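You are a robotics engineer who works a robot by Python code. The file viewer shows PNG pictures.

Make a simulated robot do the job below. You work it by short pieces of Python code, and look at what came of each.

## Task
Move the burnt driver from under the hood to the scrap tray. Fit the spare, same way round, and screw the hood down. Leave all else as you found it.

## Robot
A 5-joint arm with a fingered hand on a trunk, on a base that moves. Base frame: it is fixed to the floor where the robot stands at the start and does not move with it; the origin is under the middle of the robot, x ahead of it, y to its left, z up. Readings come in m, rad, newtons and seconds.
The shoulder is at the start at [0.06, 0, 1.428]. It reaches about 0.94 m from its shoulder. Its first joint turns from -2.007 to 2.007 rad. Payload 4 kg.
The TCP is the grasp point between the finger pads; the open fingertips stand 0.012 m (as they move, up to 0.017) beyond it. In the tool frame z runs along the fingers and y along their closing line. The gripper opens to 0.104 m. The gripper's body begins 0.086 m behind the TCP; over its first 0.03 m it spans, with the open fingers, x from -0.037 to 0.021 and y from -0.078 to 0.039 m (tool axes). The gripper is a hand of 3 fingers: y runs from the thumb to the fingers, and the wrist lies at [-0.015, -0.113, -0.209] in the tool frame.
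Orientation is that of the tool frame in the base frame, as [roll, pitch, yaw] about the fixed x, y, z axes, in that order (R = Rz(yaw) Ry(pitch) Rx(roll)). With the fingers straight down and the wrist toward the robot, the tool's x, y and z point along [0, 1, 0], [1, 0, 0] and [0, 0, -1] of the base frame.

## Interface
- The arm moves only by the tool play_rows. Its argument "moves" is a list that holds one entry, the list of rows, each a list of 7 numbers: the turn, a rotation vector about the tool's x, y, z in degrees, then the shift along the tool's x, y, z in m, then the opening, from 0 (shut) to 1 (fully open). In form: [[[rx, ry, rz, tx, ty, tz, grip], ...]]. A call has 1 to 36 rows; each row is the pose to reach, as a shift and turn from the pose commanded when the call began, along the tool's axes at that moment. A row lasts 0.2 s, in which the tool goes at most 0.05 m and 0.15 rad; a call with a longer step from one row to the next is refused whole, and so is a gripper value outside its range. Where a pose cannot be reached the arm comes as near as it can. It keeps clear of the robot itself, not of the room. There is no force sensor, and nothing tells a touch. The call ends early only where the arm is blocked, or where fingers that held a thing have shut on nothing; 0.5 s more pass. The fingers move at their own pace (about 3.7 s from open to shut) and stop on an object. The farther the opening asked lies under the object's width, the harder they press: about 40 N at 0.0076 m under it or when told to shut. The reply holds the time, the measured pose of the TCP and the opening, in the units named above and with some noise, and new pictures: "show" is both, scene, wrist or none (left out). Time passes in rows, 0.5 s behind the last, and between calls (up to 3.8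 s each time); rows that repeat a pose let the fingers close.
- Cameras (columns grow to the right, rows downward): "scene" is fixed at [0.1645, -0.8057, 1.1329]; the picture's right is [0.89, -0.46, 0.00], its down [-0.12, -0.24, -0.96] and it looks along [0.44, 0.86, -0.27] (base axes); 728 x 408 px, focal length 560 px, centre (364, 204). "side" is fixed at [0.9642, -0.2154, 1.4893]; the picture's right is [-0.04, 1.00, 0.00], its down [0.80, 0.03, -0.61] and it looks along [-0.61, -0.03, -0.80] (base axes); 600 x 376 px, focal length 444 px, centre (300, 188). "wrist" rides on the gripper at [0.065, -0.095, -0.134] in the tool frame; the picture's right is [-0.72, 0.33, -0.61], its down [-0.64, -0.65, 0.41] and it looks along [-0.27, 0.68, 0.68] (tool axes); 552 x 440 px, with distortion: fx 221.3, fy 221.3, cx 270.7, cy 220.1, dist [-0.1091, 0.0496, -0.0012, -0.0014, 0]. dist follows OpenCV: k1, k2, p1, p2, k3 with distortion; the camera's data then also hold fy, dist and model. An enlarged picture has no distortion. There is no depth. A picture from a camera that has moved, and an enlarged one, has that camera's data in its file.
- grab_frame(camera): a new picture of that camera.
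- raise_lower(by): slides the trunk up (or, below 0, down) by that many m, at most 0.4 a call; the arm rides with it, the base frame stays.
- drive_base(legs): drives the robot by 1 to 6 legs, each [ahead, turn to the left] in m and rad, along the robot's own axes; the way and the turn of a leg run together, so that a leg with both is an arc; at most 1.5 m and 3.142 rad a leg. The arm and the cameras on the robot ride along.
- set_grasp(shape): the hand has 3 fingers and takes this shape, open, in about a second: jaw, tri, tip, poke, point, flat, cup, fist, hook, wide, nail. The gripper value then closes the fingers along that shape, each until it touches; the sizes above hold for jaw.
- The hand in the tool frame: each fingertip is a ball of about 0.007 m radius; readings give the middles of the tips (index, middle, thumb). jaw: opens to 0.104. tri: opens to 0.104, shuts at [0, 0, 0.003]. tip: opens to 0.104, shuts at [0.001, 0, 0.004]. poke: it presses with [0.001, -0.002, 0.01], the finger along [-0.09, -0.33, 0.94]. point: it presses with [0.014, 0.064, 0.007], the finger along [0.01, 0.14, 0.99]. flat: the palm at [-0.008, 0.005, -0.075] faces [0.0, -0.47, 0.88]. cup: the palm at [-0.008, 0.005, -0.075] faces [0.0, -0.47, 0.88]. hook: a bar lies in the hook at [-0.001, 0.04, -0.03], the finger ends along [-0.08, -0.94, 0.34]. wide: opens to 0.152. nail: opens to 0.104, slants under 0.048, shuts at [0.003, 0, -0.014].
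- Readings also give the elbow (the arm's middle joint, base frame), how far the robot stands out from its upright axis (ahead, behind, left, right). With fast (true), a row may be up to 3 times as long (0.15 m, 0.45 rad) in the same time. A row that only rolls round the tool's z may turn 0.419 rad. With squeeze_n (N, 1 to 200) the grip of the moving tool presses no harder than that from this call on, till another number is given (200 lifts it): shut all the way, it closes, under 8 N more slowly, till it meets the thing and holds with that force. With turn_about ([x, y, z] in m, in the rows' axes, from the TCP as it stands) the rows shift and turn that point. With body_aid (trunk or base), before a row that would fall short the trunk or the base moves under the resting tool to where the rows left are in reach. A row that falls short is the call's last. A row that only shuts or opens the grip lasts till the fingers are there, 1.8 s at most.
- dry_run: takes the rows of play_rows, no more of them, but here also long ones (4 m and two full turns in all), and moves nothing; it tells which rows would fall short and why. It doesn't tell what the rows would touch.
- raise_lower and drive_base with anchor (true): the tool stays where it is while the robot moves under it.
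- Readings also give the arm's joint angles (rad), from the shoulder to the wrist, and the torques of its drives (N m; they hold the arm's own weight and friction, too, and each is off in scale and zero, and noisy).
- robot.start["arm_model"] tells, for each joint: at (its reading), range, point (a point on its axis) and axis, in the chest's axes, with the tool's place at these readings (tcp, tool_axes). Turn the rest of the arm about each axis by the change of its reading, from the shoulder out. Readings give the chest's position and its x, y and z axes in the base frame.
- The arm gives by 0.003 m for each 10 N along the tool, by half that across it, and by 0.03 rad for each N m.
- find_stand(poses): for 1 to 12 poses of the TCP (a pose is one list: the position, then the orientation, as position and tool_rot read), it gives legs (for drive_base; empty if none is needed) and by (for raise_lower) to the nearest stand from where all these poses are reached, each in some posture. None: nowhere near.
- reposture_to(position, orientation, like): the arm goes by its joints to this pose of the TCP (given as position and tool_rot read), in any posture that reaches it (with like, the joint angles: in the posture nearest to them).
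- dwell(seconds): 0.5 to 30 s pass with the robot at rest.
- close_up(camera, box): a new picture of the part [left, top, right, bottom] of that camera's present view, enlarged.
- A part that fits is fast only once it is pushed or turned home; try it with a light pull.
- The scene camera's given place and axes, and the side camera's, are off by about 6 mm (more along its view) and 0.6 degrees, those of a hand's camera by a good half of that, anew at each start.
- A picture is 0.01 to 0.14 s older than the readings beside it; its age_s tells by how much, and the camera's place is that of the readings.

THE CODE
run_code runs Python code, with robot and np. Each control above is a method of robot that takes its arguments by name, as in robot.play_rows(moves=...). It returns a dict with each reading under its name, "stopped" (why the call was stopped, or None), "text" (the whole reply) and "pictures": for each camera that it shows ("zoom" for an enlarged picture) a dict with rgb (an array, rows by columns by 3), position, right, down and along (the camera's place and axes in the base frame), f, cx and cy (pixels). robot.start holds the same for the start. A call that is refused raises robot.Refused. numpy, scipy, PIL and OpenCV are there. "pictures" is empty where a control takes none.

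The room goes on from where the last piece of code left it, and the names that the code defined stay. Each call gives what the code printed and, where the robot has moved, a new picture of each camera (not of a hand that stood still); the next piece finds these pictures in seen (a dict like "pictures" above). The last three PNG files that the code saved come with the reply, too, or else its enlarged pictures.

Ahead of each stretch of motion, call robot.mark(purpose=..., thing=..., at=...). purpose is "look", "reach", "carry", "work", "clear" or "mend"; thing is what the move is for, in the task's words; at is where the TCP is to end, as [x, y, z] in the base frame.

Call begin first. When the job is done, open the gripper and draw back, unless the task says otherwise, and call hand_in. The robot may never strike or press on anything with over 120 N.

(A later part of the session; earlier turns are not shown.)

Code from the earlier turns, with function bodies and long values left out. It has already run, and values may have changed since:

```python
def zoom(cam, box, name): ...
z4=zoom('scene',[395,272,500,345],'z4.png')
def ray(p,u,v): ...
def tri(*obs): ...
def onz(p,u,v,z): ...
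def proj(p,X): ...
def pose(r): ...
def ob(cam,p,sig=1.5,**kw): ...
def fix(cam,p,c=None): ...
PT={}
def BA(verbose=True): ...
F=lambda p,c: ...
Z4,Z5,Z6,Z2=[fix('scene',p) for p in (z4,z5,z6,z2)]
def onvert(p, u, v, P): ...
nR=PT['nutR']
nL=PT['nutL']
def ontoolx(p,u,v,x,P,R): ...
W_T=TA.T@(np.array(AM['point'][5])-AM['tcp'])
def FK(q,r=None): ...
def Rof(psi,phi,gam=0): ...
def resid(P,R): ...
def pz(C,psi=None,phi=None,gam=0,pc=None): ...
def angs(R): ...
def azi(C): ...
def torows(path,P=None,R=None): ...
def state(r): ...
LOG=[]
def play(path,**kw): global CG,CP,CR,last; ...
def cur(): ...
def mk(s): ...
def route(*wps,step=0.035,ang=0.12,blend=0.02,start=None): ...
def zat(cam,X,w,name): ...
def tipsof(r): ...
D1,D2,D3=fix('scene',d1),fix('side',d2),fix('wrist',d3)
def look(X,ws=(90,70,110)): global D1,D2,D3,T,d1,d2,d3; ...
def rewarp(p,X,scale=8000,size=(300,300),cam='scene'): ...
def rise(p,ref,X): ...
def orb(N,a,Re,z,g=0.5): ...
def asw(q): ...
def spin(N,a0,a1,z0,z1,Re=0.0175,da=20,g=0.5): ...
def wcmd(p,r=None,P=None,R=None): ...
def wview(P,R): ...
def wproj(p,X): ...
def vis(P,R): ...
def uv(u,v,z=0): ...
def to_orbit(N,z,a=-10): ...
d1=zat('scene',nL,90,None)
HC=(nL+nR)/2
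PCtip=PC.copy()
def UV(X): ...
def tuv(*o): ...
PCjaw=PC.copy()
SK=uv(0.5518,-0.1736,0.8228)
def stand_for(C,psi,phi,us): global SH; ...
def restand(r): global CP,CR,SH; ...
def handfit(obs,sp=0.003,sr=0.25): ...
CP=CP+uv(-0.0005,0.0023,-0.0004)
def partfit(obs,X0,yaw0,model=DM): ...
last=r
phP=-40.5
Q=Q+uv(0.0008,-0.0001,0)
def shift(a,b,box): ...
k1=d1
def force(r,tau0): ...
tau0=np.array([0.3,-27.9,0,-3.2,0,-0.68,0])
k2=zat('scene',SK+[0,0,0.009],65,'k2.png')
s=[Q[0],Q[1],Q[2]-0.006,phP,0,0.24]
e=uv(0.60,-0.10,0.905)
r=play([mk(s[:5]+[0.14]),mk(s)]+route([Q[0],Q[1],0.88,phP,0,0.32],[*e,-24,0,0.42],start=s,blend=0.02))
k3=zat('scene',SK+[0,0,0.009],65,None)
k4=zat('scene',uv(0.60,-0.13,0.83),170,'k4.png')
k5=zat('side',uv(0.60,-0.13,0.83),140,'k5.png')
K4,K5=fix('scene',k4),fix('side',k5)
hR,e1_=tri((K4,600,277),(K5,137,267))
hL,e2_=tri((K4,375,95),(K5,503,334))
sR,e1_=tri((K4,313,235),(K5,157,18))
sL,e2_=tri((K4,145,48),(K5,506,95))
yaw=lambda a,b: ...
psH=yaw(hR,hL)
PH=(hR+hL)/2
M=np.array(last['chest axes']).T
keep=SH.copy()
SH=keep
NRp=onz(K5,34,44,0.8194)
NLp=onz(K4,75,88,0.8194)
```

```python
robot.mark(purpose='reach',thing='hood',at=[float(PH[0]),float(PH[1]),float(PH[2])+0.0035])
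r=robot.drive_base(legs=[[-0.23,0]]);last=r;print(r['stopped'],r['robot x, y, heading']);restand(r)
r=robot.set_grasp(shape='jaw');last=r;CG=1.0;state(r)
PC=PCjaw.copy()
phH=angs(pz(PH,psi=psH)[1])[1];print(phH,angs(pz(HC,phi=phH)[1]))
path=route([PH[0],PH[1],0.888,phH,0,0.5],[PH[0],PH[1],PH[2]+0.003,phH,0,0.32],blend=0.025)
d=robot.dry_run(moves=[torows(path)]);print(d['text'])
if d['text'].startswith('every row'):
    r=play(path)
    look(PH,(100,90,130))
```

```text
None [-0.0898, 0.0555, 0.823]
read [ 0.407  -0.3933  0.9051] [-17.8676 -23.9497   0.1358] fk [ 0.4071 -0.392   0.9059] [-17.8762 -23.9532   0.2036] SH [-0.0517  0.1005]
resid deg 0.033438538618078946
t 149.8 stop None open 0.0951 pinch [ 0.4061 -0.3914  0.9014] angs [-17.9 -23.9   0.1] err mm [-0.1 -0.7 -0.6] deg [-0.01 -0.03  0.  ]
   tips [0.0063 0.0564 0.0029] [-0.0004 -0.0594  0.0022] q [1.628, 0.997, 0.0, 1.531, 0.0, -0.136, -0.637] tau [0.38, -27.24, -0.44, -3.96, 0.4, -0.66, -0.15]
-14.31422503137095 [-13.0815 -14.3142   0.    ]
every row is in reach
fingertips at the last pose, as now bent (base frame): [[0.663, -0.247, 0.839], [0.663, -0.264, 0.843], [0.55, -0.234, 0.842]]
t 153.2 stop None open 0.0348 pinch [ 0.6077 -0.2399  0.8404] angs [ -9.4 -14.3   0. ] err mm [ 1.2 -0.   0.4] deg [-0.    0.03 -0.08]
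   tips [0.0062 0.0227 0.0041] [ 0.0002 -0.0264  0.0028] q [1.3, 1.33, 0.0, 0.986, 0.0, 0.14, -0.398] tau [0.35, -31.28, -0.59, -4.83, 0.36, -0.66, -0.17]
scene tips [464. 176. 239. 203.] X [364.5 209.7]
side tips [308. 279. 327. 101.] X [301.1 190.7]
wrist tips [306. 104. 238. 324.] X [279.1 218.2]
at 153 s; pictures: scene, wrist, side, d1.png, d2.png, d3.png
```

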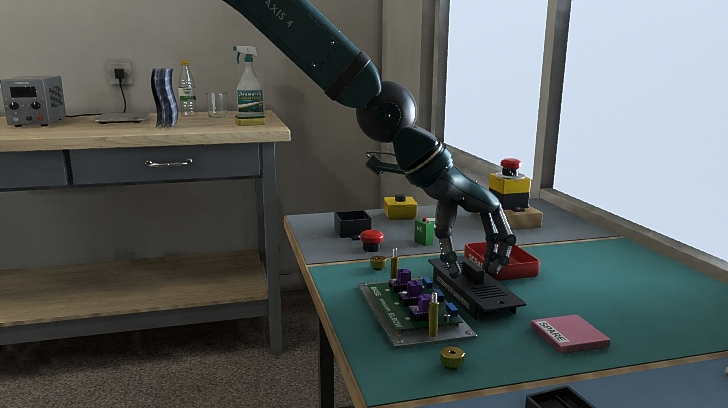

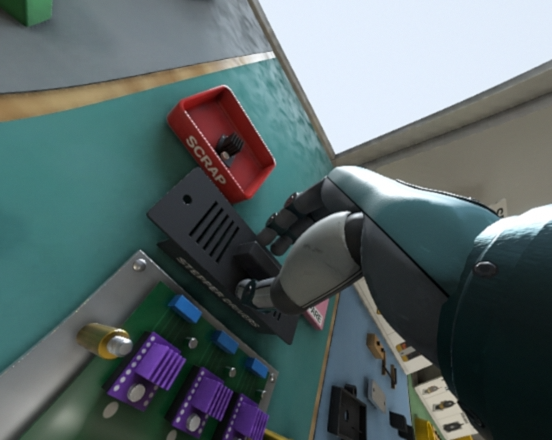

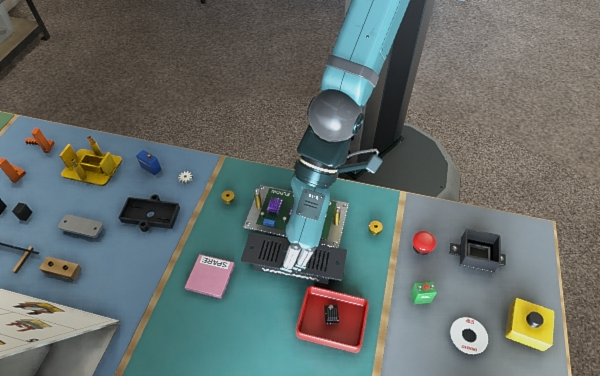

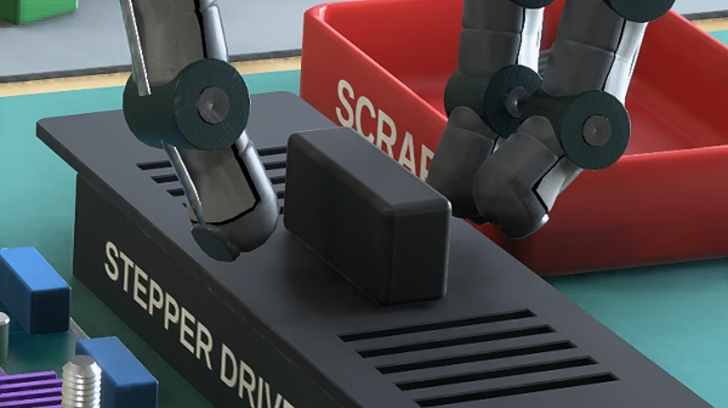

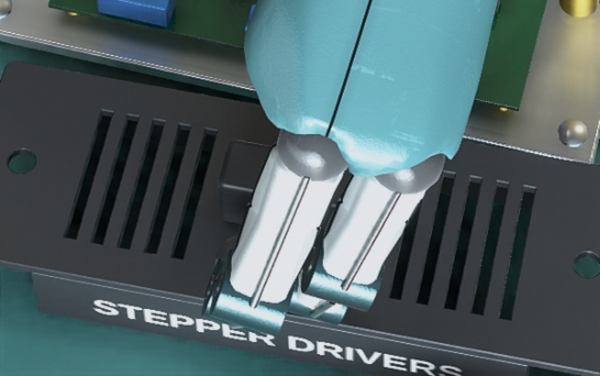

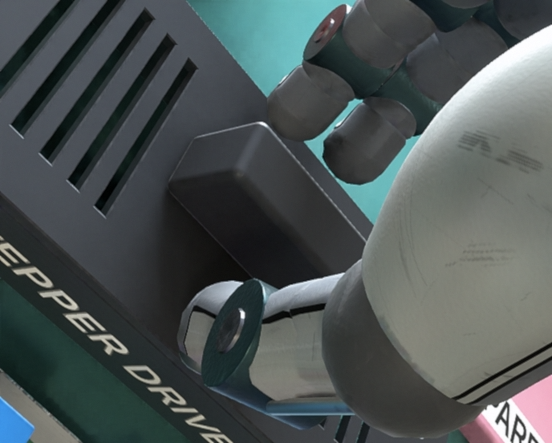

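```python
G=PH+uv(0.001,0,0.001)
r=play([mk([*G,phH,0,0.22]),mk([*G,phH,0,0.02])],squeeze_n=15)
Q=HC+uv(0.001,0,0);Q[2]=0.880
robot.mark(purpose='carry',thing='hood',at=[float(x) for x in pz([Q[0],Q[1],0.863],phi=phH)[0]])
ph2=phH-0.5
r=play(route([G[0],G[1],0.902,phH,0,0.02],[Q[0],Q[1],0.902,ph2,0,0.02],[*Q,ph2,0,0.02],step=0.025,blend=0.02))
look(np.r_[HC[:2],0.86],(150,130,260))
```

```text
t 155.7 stop None open 0.0101 pinch [ 0.6087 -0.2411  0.8378] angs [ -9.4 -14.3  -0.1] err mm [ 1.1 -0.9 -0.4] deg [-0.02 -0.09 -0.13]
   tips [0.0061 0.0099 0.0035] [-0.0001 -0.0135  0.003 ] q [1.302, 1.337, 0.0, 0.974, 0.0, 0.143, -0.398] tau [0.67, -30.39, -0.46, -5.37, 0.37, -0.61, -0.19]
t 157.7 stop None open 0.0103 pinch [ 0.5128 -0.2399  0.8795] angs [-12.3 -14.7   0.1] err mm [-0.3  0.1  0.3] deg [0.12 0.12 0.08]
   tips [0.0061 0.0099 0.0035] [-0.0001 -0.0135  0.003 ] q [1.365, 1.028, 0.0, 1.513, 0.0, -0.087, -0.415] tau [0.24, -28.1, -0.48, -4.42, 0.38, -0.58, -0.15]
scene tips [401. 127. 322. 135.] X [367.4 206.4]
side tips [314. 188. 314. 133.] X [303.7 190.2]
wrist tips [311. 180. 302. 235.] X [278.7 216.5]
at 158 s; pictures: scene, wrist, side, d1.png, d2.png, d3.png
```

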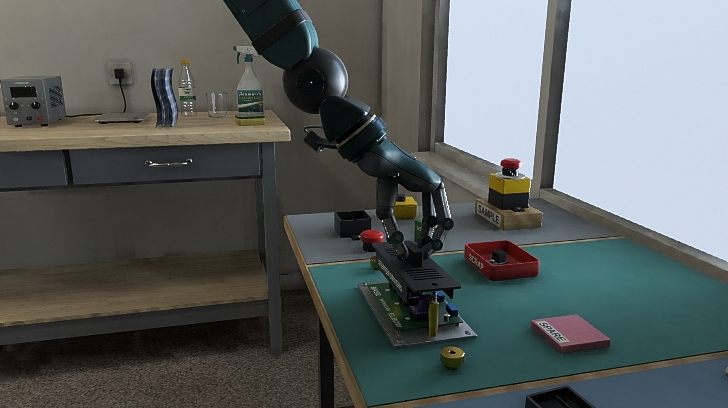

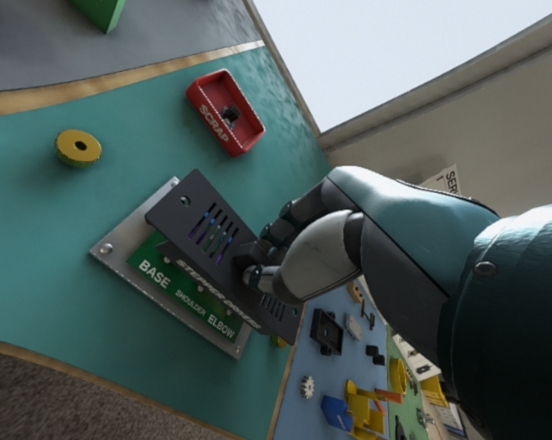

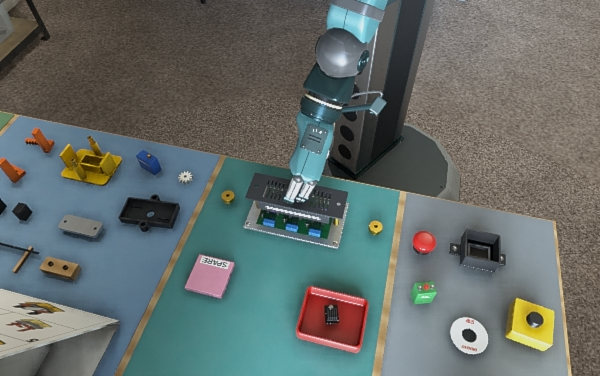

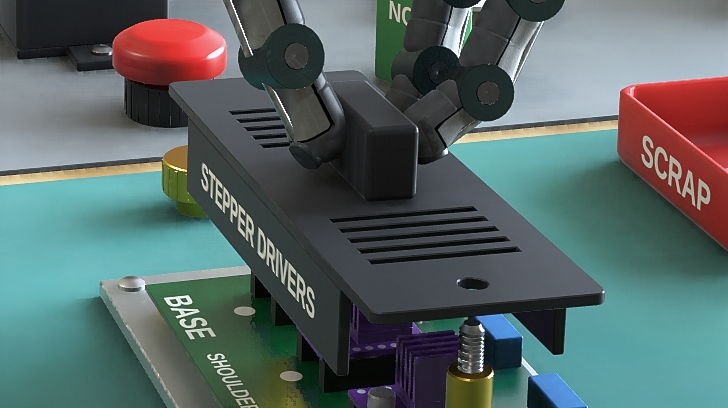

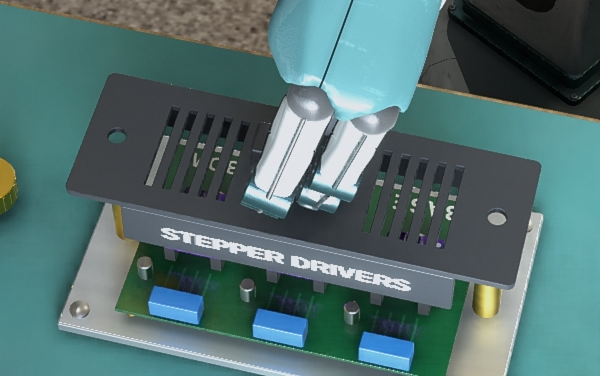

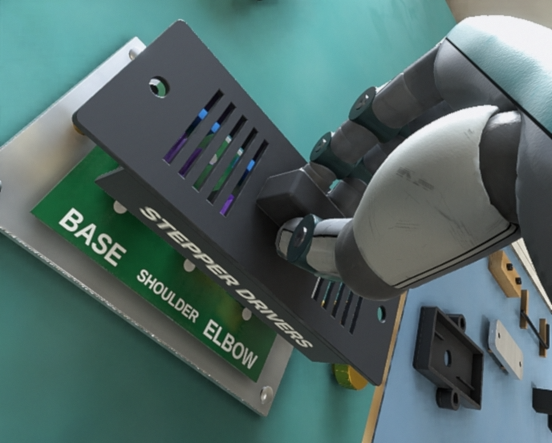

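```python
for n,a,b in [('hNR',(368,315),(110,72)),('hFR',(607,291),(64,189)),('hNL',(167,84),(543,162)),('hFL',(359,70),(514,285)),('nutR',(473,283),(117,136))]:
    X,e=tri((D1,*a),(D2,*b));print(n,UV(X),UV(X-PT[n]),e)
zl=(tri((D1,167,84),(D2,543,162))[0][2]+tri((D1,359,70),(D2,514,285))[0][2])/2
print('left hole',UV(onz(D2,497,216,zl)-nL))
```

```text
hNR [ 0.5226 -0.2171  0.8704] [-0.0006  0.      0.0193] [0.0005, 0.0005]
hFR [ 0.5806 -0.2168  0.8699] [-0.0002 -0.0003  0.0188] [0.0, 0.0]
hNL [ 0.5217 -0.046   0.8666] [-0.0016 -0.0002  0.0156] [0.0001, 0.0001]
hFL [ 0.579  -0.0461  0.866 ] [-0.0017 -0.      0.0149] [0.0005, 0.0005]
nutR [ 0.5521 -0.2052  0.8701] [-0.0001  0.0003  0.0019] [0.0, 0.0]
left hole [-0.0019  0.0001 -0.0019]
at 158 s; pictures: none, as the robot has not moved
```

```python
ph2=phH-0.03;Q=Q+uv(0.0010,0,0)
r=play([mk([Q[0],Q[1],Q[2]-dz,ph2,0,0.02]) for dz in (0.0007,0.003,0.006,0.010)])
look(np.r_[HC[:2],0.86],(150,130,260))
```

```text
t 158.8 stop None open 0.0101 pinch [ 0.5135 -0.2408  0.8719] angs [-12.9 -14.4   0. ] err mm [-0.2 -0.4  2.7] deg [-0.03  0.04  0.1 ]
   tips [0.0054 0.0093 0.0037] [-0.0001 -0.0135  0.003 ] q [1.367, 1.054, 0.0, 1.491, 0.0, -0.089, -0.405] tau [2.19, -26.44, -0.52, -4.7, 0.37, -0.8, -0.3]
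scene tips [404. 155. 326. 162.] X [367.4 206.4]
side tips [310. 201. 313. 147.] X [303.7 190.2]
wrist tips [301. 181. 291. 235.] X [279.5 215.4]
at 159 s; pictures: scene, wrist, side, d1.png, d2.png, d3.png
```

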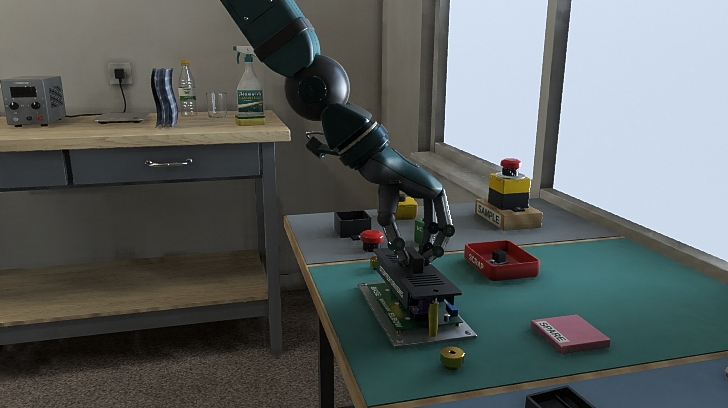

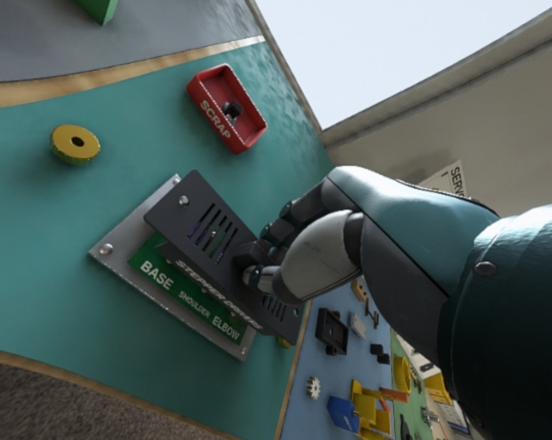

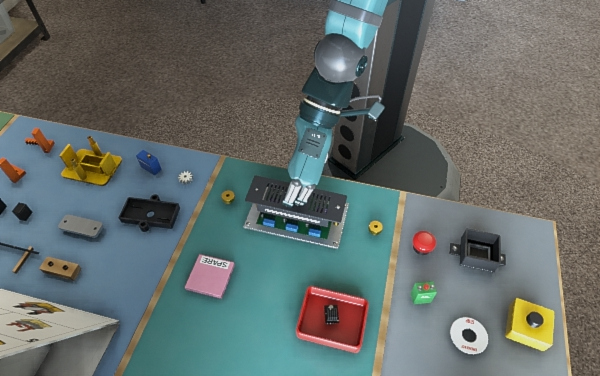

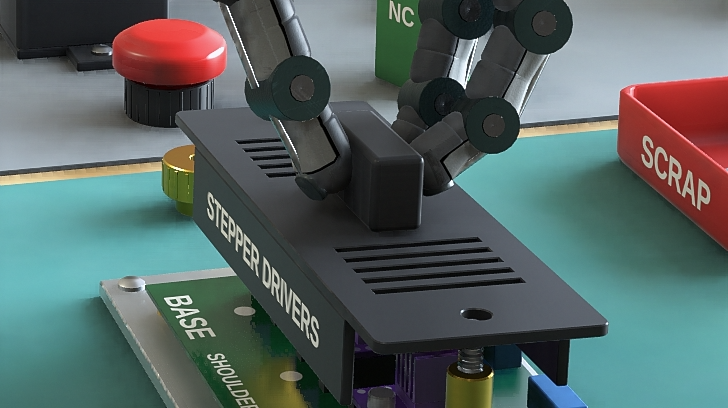

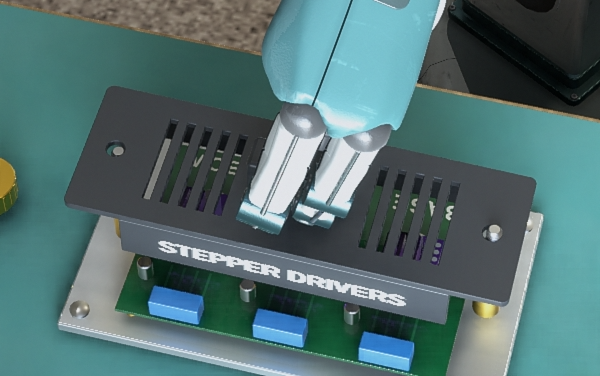

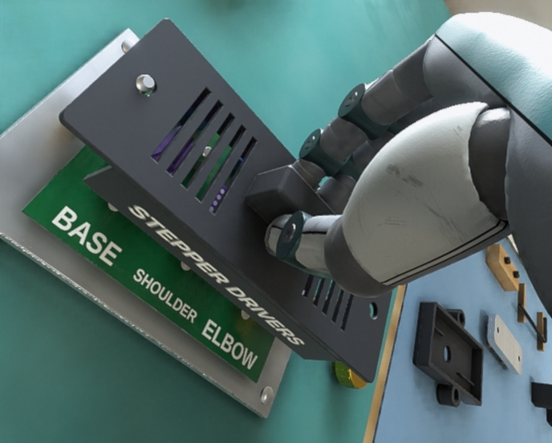

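```python
X,e=tri((D1,476,314),(D2,115,149));print(UV(X-nR),e)
Q=Q+uv(-0.0003,0.0008,0)
r=play([mk([Q[0],Q[1],Q[2]-dz,ph2+k,0,0.02]) for dz,k in ((0.0105,0),(0.013,0.05),(0.0155,0.1),(0.0175,0.15))])
look(np.r_[HC[:2],0.86],(150,130,260))
for n in ('hNR','hFR','hNL','hFL'): print(n,proj(D1,PT[n]),proj(D2,PT[n]))
```

```text
[ 0.0006 -0.0008 -0.0056] [0.0001, 0.0001]
t 160.1 stop None open 0.0102 pinch [ 0.5142 -0.2399  0.8627] angs [-12.9 -14.4   0. ] err mm [ 0.3 -0.3  1.3] deg [-0.17  0.07  0.23]
   tips [0.0057 0.01   0.0043] [-0.0001 -0.0135  0.003 ] q [1.365, 1.072, 0.0, 1.484, 0.0, -0.101, -0.403] tau [0.33, -27.18, -0.49, -4.29, 0.35, -0.63, -0.17]
scene tips [404. 188. 325. 193.] X [367.4 206.4]
side tips [312. 218. 315. 162.] X [303.7 190.2]
wrist tips [282. 180. 273. 235.] X [278.  215.3]
hNR [370.4034 393.6965] [114.2479 102.814 ]
hFR [603.6476 364.6075] [ 69.4509 218.3126]
hNL [171.7518 134.1814] [539.0756 189.6363]
hFL [361.9646 116.7822] [509.346  311.9246]
at 160 s; pictures: scene, wrist, side, d1.png, d2.png, d3.png
```

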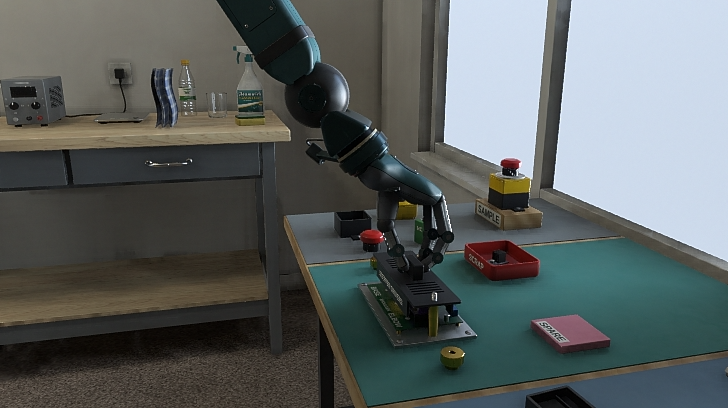

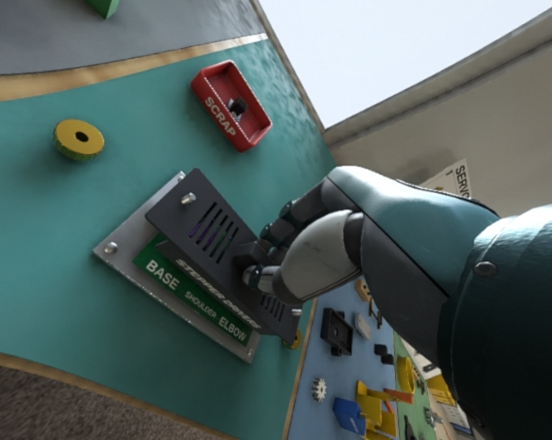

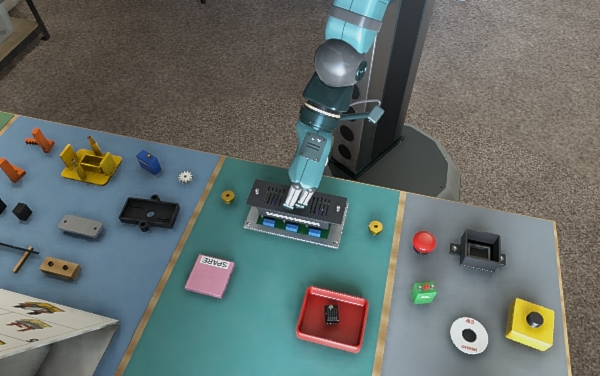

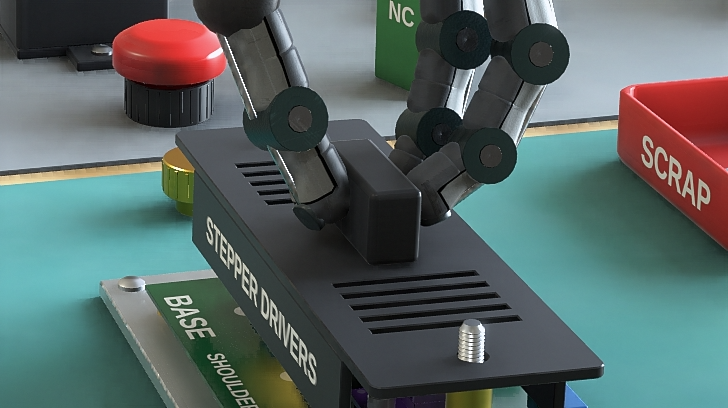

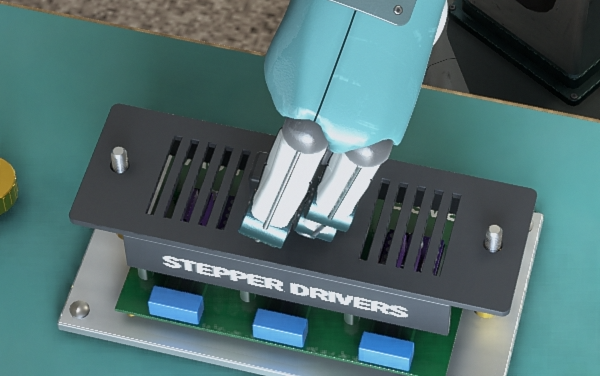

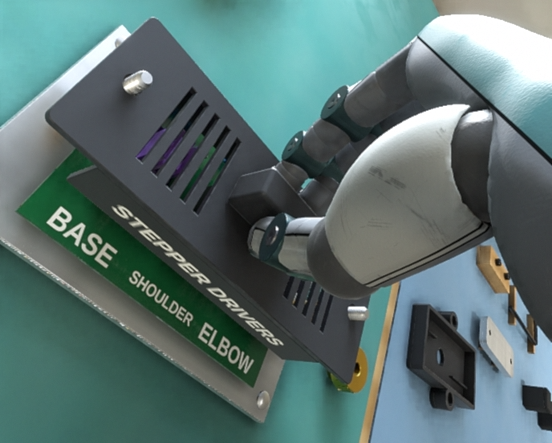

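```python
s=cur();s[5]=0.28
e=uv(0.552,-0.175,0.90)
robot.mark(purpose='clear',thing='hood',at=[float(x) for x in e])
r=play([mk([*s[:5],0.16]),mk(s)]+route([s[0],s[1],0.893,s[3],0,0.38],[*e,-9,0,0.48],start=s,blend=0.012))
GN=np.r_[NRp[:2],0.8142]
robot.mark(purpose='reach',thing='right thumb nut',at=[float(GN[0]),float(GN[1]),0.817])
r=robot.set_grasp(shape='tip');last=r;CG=1.0;state(r);PC=PCtip.copy()
r=play(route([GN[0],GN[1],0.885,0,0,0.62],[GN[0],GN[1],GN[2]+0.002,0,0,0.36],blend=0.02))
look(GN,(90,70,70))
```

```text
t 162.7 stop None open 0.0492 pinch [ 0.5062 -0.2841  0.9008] angs [-23.6  -8.9  -0. ] err mm [ 0.7 -1.4  1.2] deg [ 0.04 -0.06 -0.17]
   tips [0.0061 0.032  0.0041] [-0.0001 -0.0318  0.0024] q [1.436, 1.019, 0.0, 1.436, 0.0, 0.021, -0.257] tau [0.72, -28.1, -0.47, -4.27, 0.39, -0.67, -0.22]
t 163.6 stop None open 0.1 pinch [ 0.5036 -0.2862  0.9017] angs [-23.6  -9.1  -0.1] err mm [ 0.4 -1.8  1.1] deg [-0.08 -0.06 -0.16]
   tips [0.001  0.0548 0.0035] [-0.0002 -0.0575  0.0019] q [1.438, 1.019, 0.0, 1.436, 0.0, 0.019, -0.258] tau [0.25, -27.59, -0.61, -4.43, 0.37, -0.55, -0.16]
t 166.5 stop None open 0.0395 pinch [ 0.4823 -0.3763  0.8155] angs [-42.8  -0.2   0. ] err mm [ 1.4 -1.4 -0.4] deg [-0.1   0.14  0.19]
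   tips [0.0009 0.0246 0.0033] [-0.0007 -0.0272  0.0033] q [1.571, 1.316, 0.0, 1.094, 0.0, 0.084, -0.002] tau [0.41, -30.54, -0.56, -4.36, 0.36, -0.64, -0.15]
scene tips [574. 231. 172. 178.] X [364.3 208. ]
side tips [204. 262. 382. 123.] X [300.9 195.7]
wrist tips [378.  32. 205. 445.] X [282.3 222.9]
at 167 s; pictures: scene, wrist, side, d1.png, d2.png, d3.png
```

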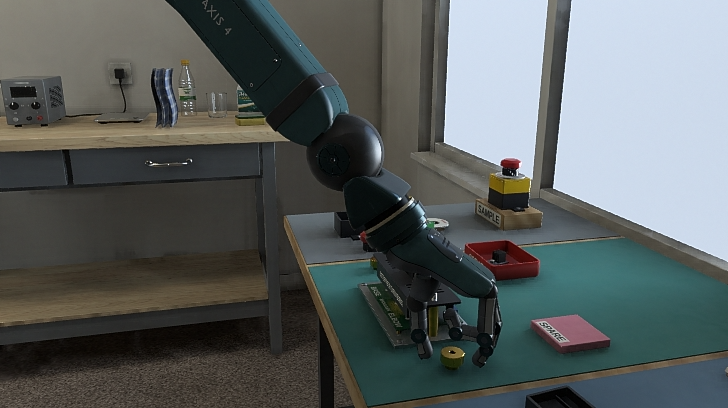

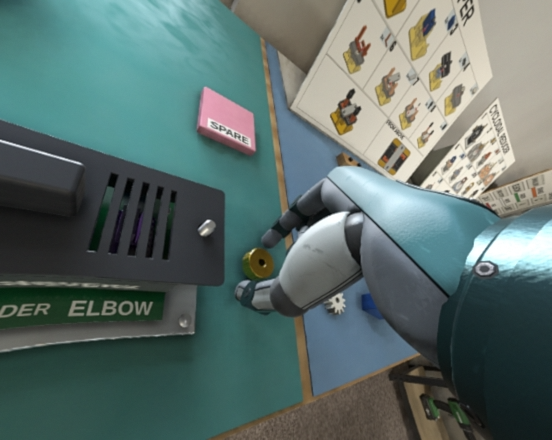

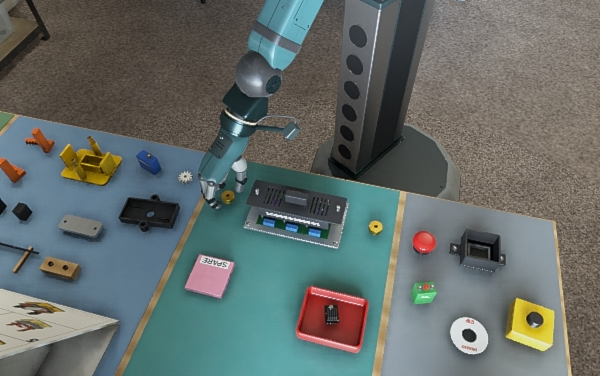

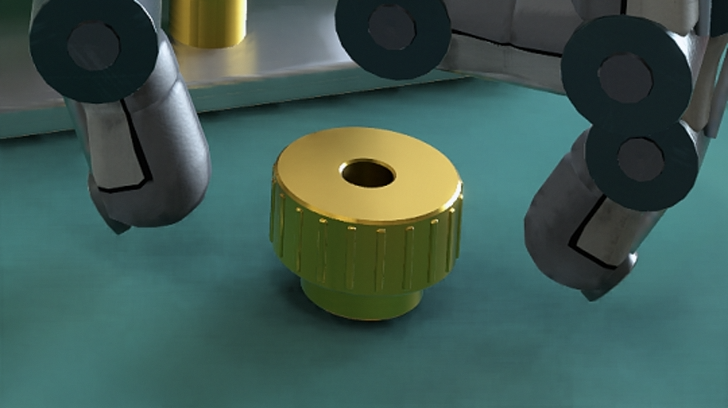

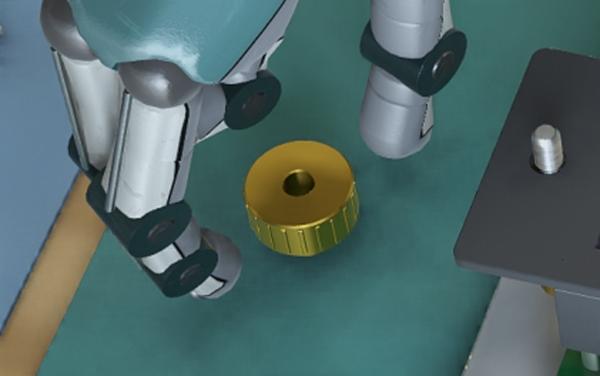

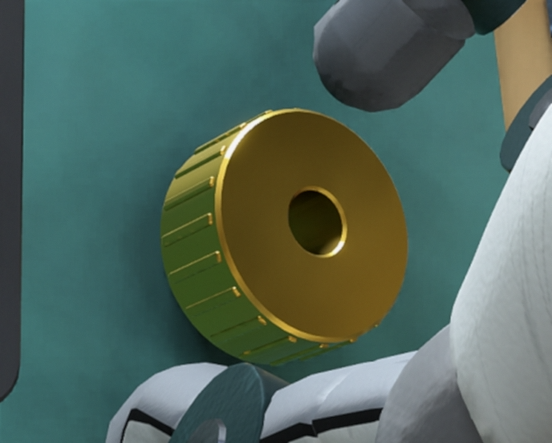

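```python
GN[2]=0.8146
r=play([mk([*GN,0,0,0.3]),mk([*GN,0,0,0.12])],squeeze_n=10)
robot.mark(purpose='carry',thing='right thumb nut',at=[float(nR[0]),float(nR[1]),0.870])
Q=np.r_[nR[:2],0.876]
r=play(route([GN[0],GN[1],0.888,0,0,0.12],[Q[0],Q[1],0.888,0,0,0.12],[*Q,0,0,0.12],step=0.022,blend=0.02))
look(nR+[0,0,0.002],(70,55,70))
```

```text
t 168.0 stop None open 0.0224 pinch [ 0.4826 -0.3748  0.8148] angs [-42.8  -0.2   0. ] err mm [ 1.2 -0.2  0.2] deg [-0.1   0.14  0.19]
   tips [0.0015 0.0158 0.0046] [-0.0002 -0.0181  0.0014] q [1.571, 1.319, 0.0, 1.093, 0.0, 0.084, -0.002] tau [0.19, -30.29, -0.57, -4.69, 0.39, -0.6, -0.16]
t 170.1 stop None open 0.0224 pinch [ 0.4975 -0.3175  0.8758] angs [-38.5   0.1  -0.1] err mm [ 1.2 -1.8 -0.2] deg [-0.01 -0.11 -0.02]
   tips [0.0015 0.0158 0.0046] [-0.0002 -0.0181  0.0014] q [1.494, 1.108, 0.0, 1.337, 0.0, 0.049, 0.0] tau [0.22, -29.24, -0.56, -4.57, 0.36, -0.59, -0.12]
scene tips [540. 192. 224. 145.] X [370.4 212. ]
side tips [226. 247. 363. 105.] X [307.  195.3]
wrist tips [366.  83. 277. 348.] X [282.4 224.2]
at 170 s; pictures: scene, wrist, side, d1.png, d2.png, d3.png
```

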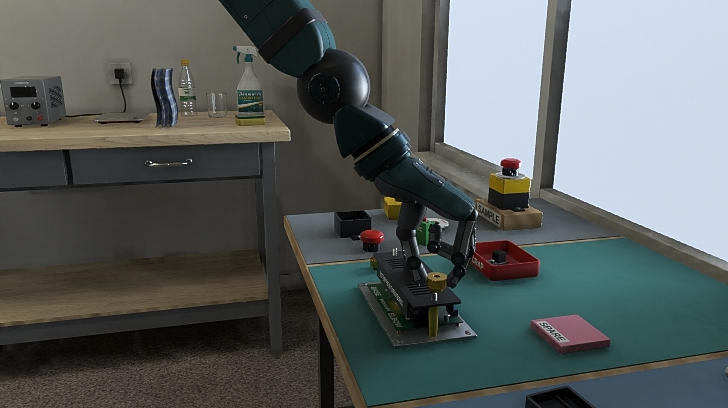

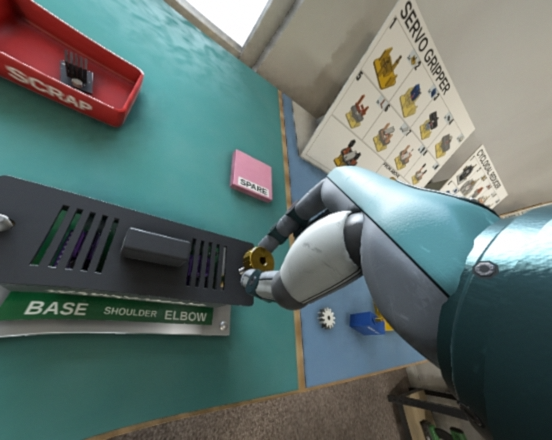

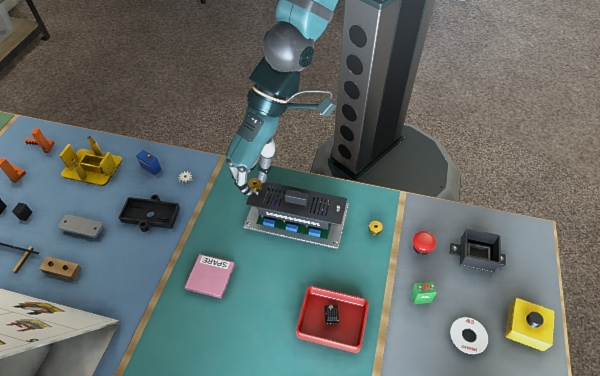

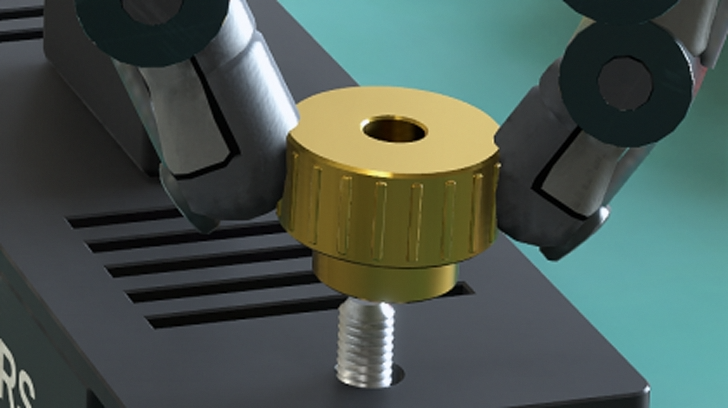

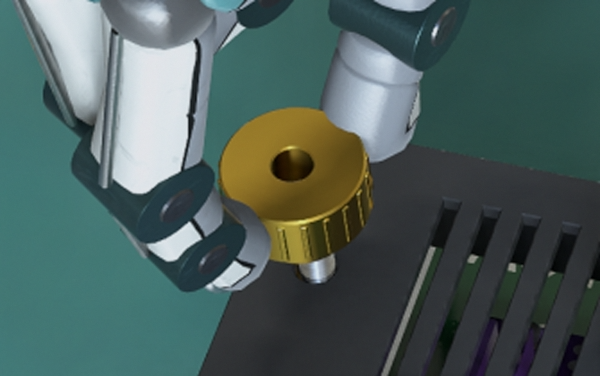

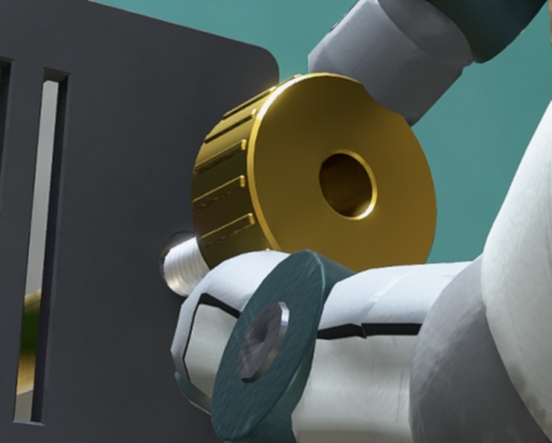

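```python
top,e=tri((D1,395,129),(D2,292,163));print(top-nR,e)
print('bottom relative to top',onvert(D1,386,271,top),'ref at start',onvert(Z4,288.5,154,nR))
print('stud',onvert(D1,364,375,nR),onvert(D2,317,272,nR))
```

```text
[ 0.0014 -0.0016  0.0122] [0.0002, 0.0002]
bottom relative to top (np.float64(-0.0002013843142190317), np.float64(0.8636361682194331)) ref at start (np.float64(-9.179929988511784e-05), np.float64(0.8514100880713471))
stud (np.float64(-6.809956462382049e-05), np.float64(0.8509380427874369)) (np.float64(-5.486359437570658e-05), np.float64(0.8490957891888421))
at 170 s; pictures: none, as the robot has not moved
```

```python
Q=Q+[-0.0013,0.0015,-0.0028]
r=play([mk([Q[0],Q[1],Q[2]+0.002,0,0,0.12]),mk([*Q,0,0,0.12])])
look(nR+[0,0,0.002],(70,55,70))
print('aim',proj(D1,nR+[0,0,0.0094]),proj(D2,nR+[0,0,0.0094]))
```

```text
t 171.0 stop None open 0.0224 pinch [ 0.4963 -0.3136  0.8739] angs [-38.4   0.   -0.1] err mm [1.3 0.6 0.7] deg [-0.06 -0.07  0.13]
   tips [0.0015 0.0158 0.0046] [-0.0002 -0.0181  0.0014] q [1.492, 1.108, 0.0, 1.346, 0.0, 0.04, 0.002] tau [0.62, -28.34, -0.58, -4.91, 0.37, -0.6, -0.2]
scene tips [509. 197. 195. 150.] X [370.4 212. ]
side tips [252. 249. 388. 107.] X [307.  195.3]
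wrist tips [327.  99. 237. 363.] X [281.9 222.1]
aim [372.7498 148.705 ] [303.2566 167.6157]
at 171 s; pictures: scene, wrist, side, d1.png, d2.png, d3.png
```

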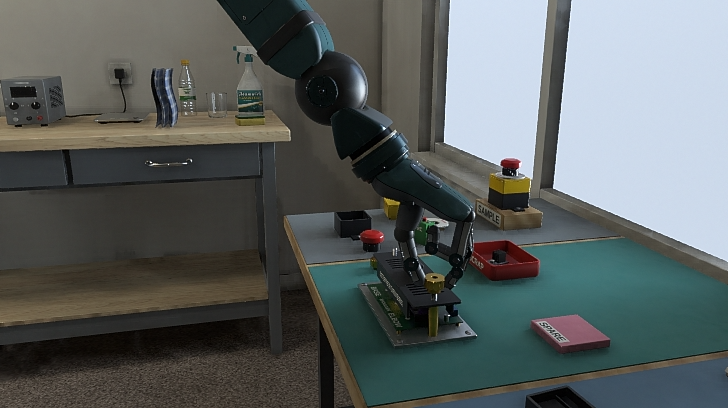

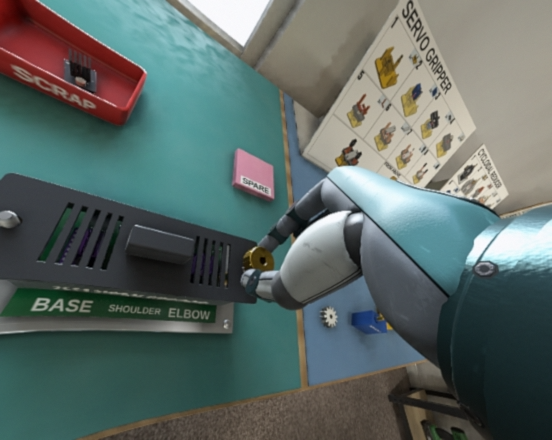

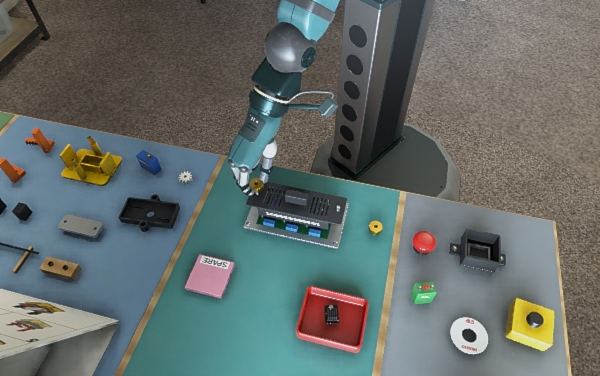

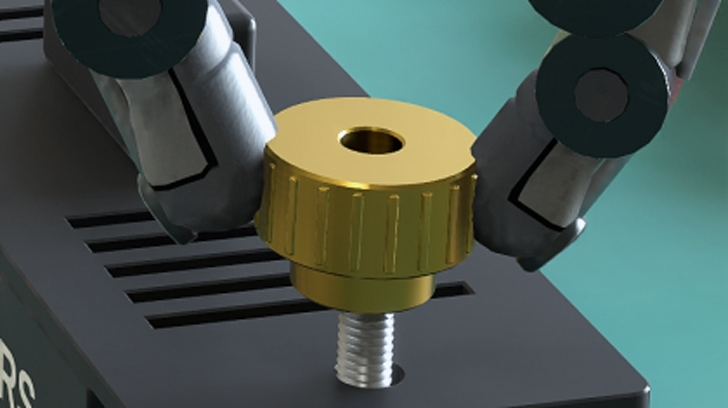

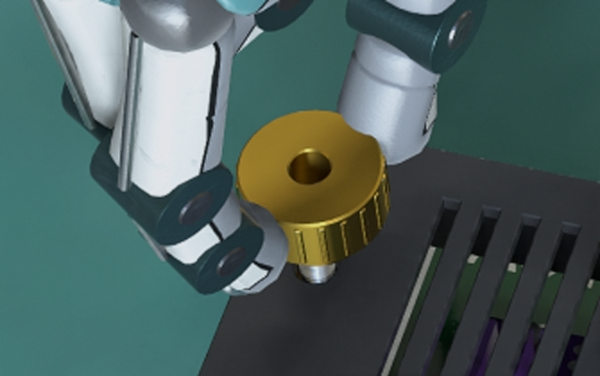

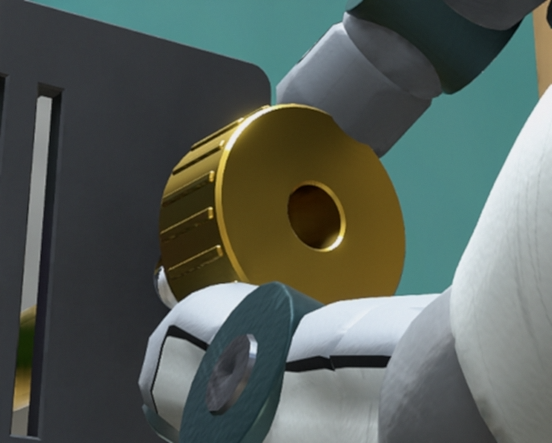

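```python
top,e=tri((D1,371,140),(D2,309,166));o=top-nR;print(o,e)
Q=Q-[0.7*o[0],0.7*o[1],0];D=o[2]-0.0034
r=play([mk([Q[0],Q[1],Q[2]-D*k,0,0,0.12]) for k in (0.12,0.4,0.72,1)]);Q[2]-=D
look(nR+[0,0,0.002],(70,55,70));print(rise(d1,z4,nR),'aim',proj(D1,nR+[0,0,0.004]),proj(D2,nR+[0,0,0.004]))
```

```text
[0.0002 0.0009 0.0101] [0.0001, 0.0001]
t 172.1 stop None open 0.0224 pinch [ 0.4965 -0.3156  0.8673] angs [-38.4  -0.   -0.1] err mm [ 0.8 -0.8  1.1] deg [-0.09 -0.12  0.12]
   tips [0.0015 0.0158 0.0046] [ 0.001  -0.0169  0.0019] q [1.494, 1.122, 0.0, 1.339, 0.0, 0.03, -0.002] tau [1.34, -25.64, -0.58, -2.82, 0.36, -0.14, -0.29]
scene tips [513. 259. 211. 213.] X [370.4 212. ]
side tips [243. 268. 379. 137.] X [307.  195.3]
wrist tips [310. 122. 210. 371.] X [281.9 222.4]
(3.95, 0.11, 0.98) aim [371.0478 194.9135] [305.9618 187.8235]
at 172 s; pictures: scene, wrist, side, d1.png, d2.png, d3.png
```

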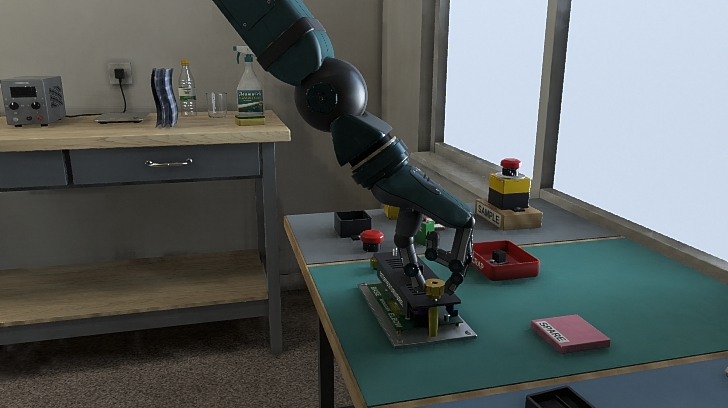

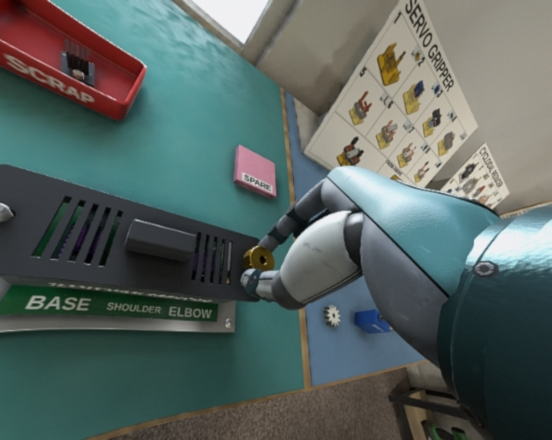

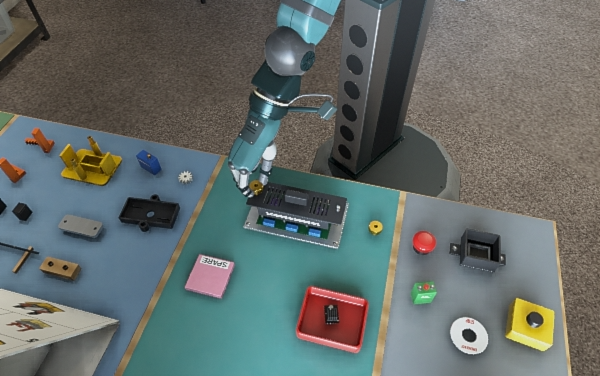

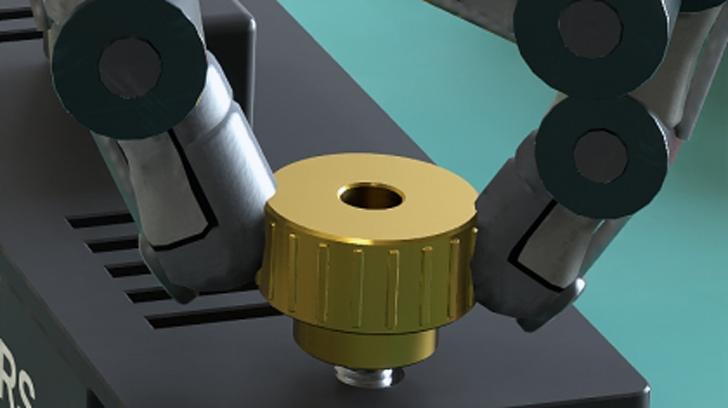

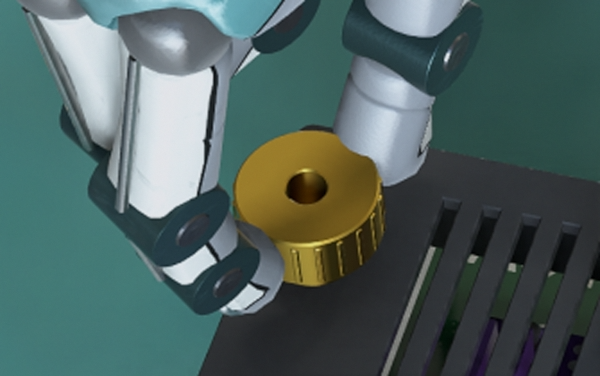

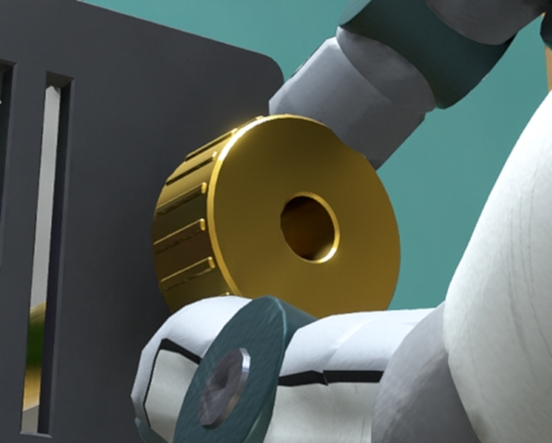

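```python
robot.mark(purpose='work',thing='right thumb nut: screw down',at=[float(nR[0]),float(nR[1]),0.866])
r=play([mk([*Q,ph,0,0.12]) for ph in (2,5,9,13)])
look(nR+[0,0,0.002],(70,55,70));print(rise(d1,z4,nR),'aim',proj(D1,nR+[0,0,0.004]),proj(D2,nR+[0,0,0.004]))
```

```text
t 173.3 stop None open 0.0223 pinch [ 0.4956 -0.3166  0.8667] angs [-56.3  13.1  -0.1] err mm [ 0.5 -1.6  0.8] deg [-0.04 -0.1  -0.13]
   tips [0.0015 0.0158 0.0046] [-0.0006 -0.0174  0.0024] q [1.513, 1.114, 0.0, 1.395, 0.0, -0.049, 0.367] tau [2.48, -27.41, -0.52, -3.69, 0.36, -0.55, -0.24]
scene tips [507. 281. 214. 212.] X [370.4 212. ]
side tips [220. 250. 391. 150.] X [307.  195.3]
wrist tips [323. 124. 234. 387.] X [283.  221.2]
(3.91, 0.15, 0.96) aim [371.0478 194.9135] [305.9618 187.8235]
at 173 s; pictures: scene, wrist, side, d1.png, d2.png, d3.png
```

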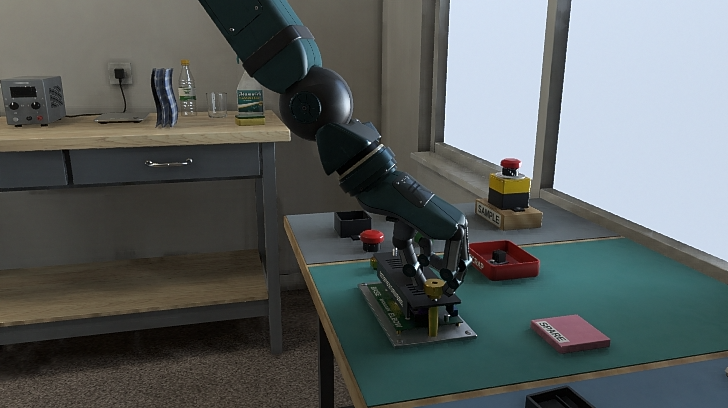

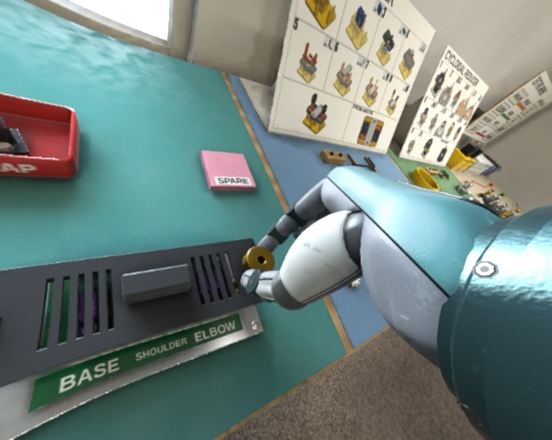

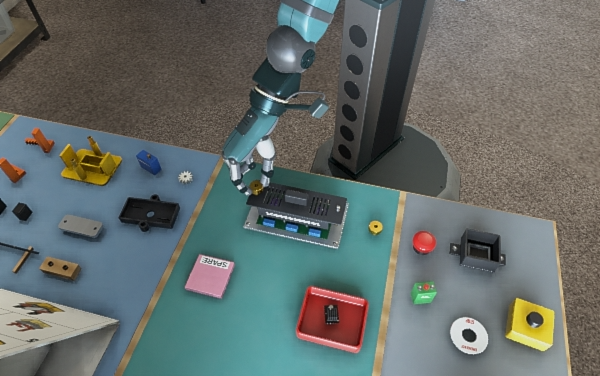

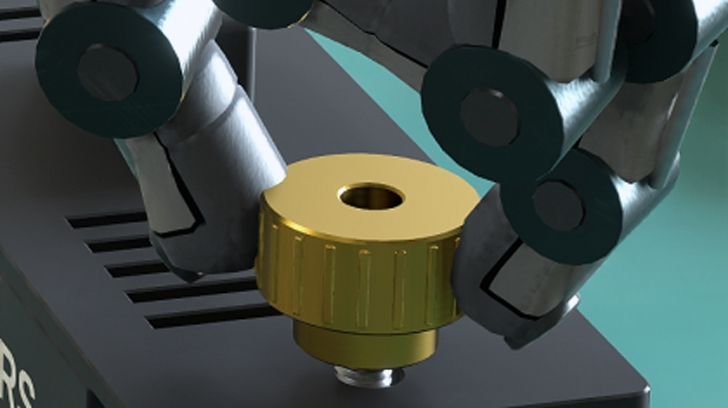

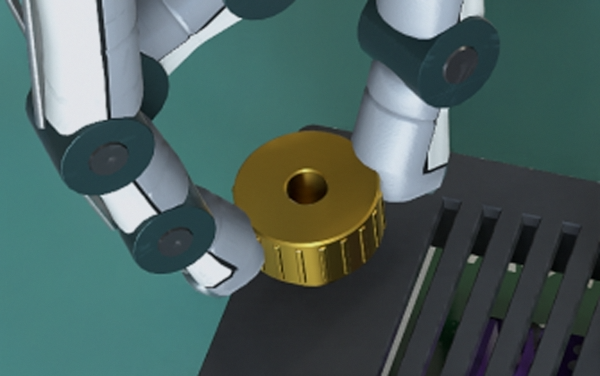

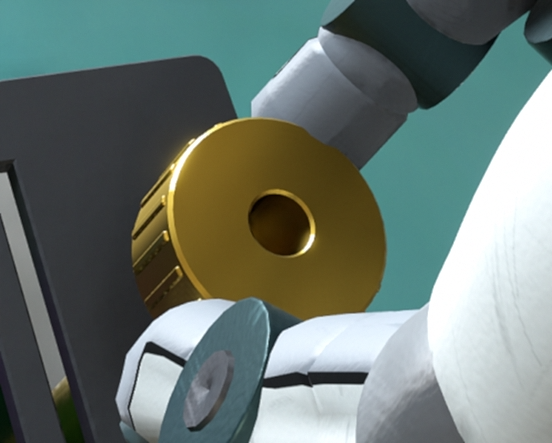

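```python
r=play([mk([*Q,ph,0,0.12]) for ph in (16,20.5,25,28)])
CP=CP+[0.0009,-0.0007,0.0005]
r=play(to_orbit(nR,0.868,a=10)+[orb(nR,5,0.013,0.868)]+spin(nR,10,-350,0.868,0.8672,Re=0.0115),squeeze_n=20)
look(nR,(90,70,70));print('rise',rise(d1,z4,nR))
```

```text
t 174.4 stop None open 0.0222 pinch [ 0.4964 -0.3158  0.867 ] angs [-72.1  28.1  -0.2] err mm [ 0.5 -0.8  0.7] deg [-0.18 -0.2   0.13]
   tips [0.0015 0.0158 0.0046] [ 0.0007 -0.0166  0.0018] q [1.524, 1.112, 0.0, 1.506, 0.0, -0.269, 0.723] tau [0.35, -25.64, -0.5, -2.54, 0.36, -0.42, -0.22]
t 180.9 stop None open 0.056 pinch [ 0.5096 -0.3294  0.8646] angs [-38.4  -0.3   0.2] err mm [-2.6  0.3 -2. ] deg [-0.1   0.34  0.21]
   tips [0.0001 0.0323 0.0036] [ 0.002  -0.0382  0.003 ] q [1.497, 1.182, 0.0, 1.21, 0.0, 0.108, -0.005] tau [-1.54, -32.49, -0.55, -6.68, 0.37, -1.39, 0.2]
scene tips [752. 277. 245. 223.] X [368.5 207.2]
side tips [105. 358. 354. 150.] X [302.  195.4]
wrist tips [ 468. -141.  198.  407.] X [279.2 221.4]
rise (3.0, 0.1, 0.99)
at 181 s; pictures: scene, wrist, side, d1.png, d2.png, d3.png
```

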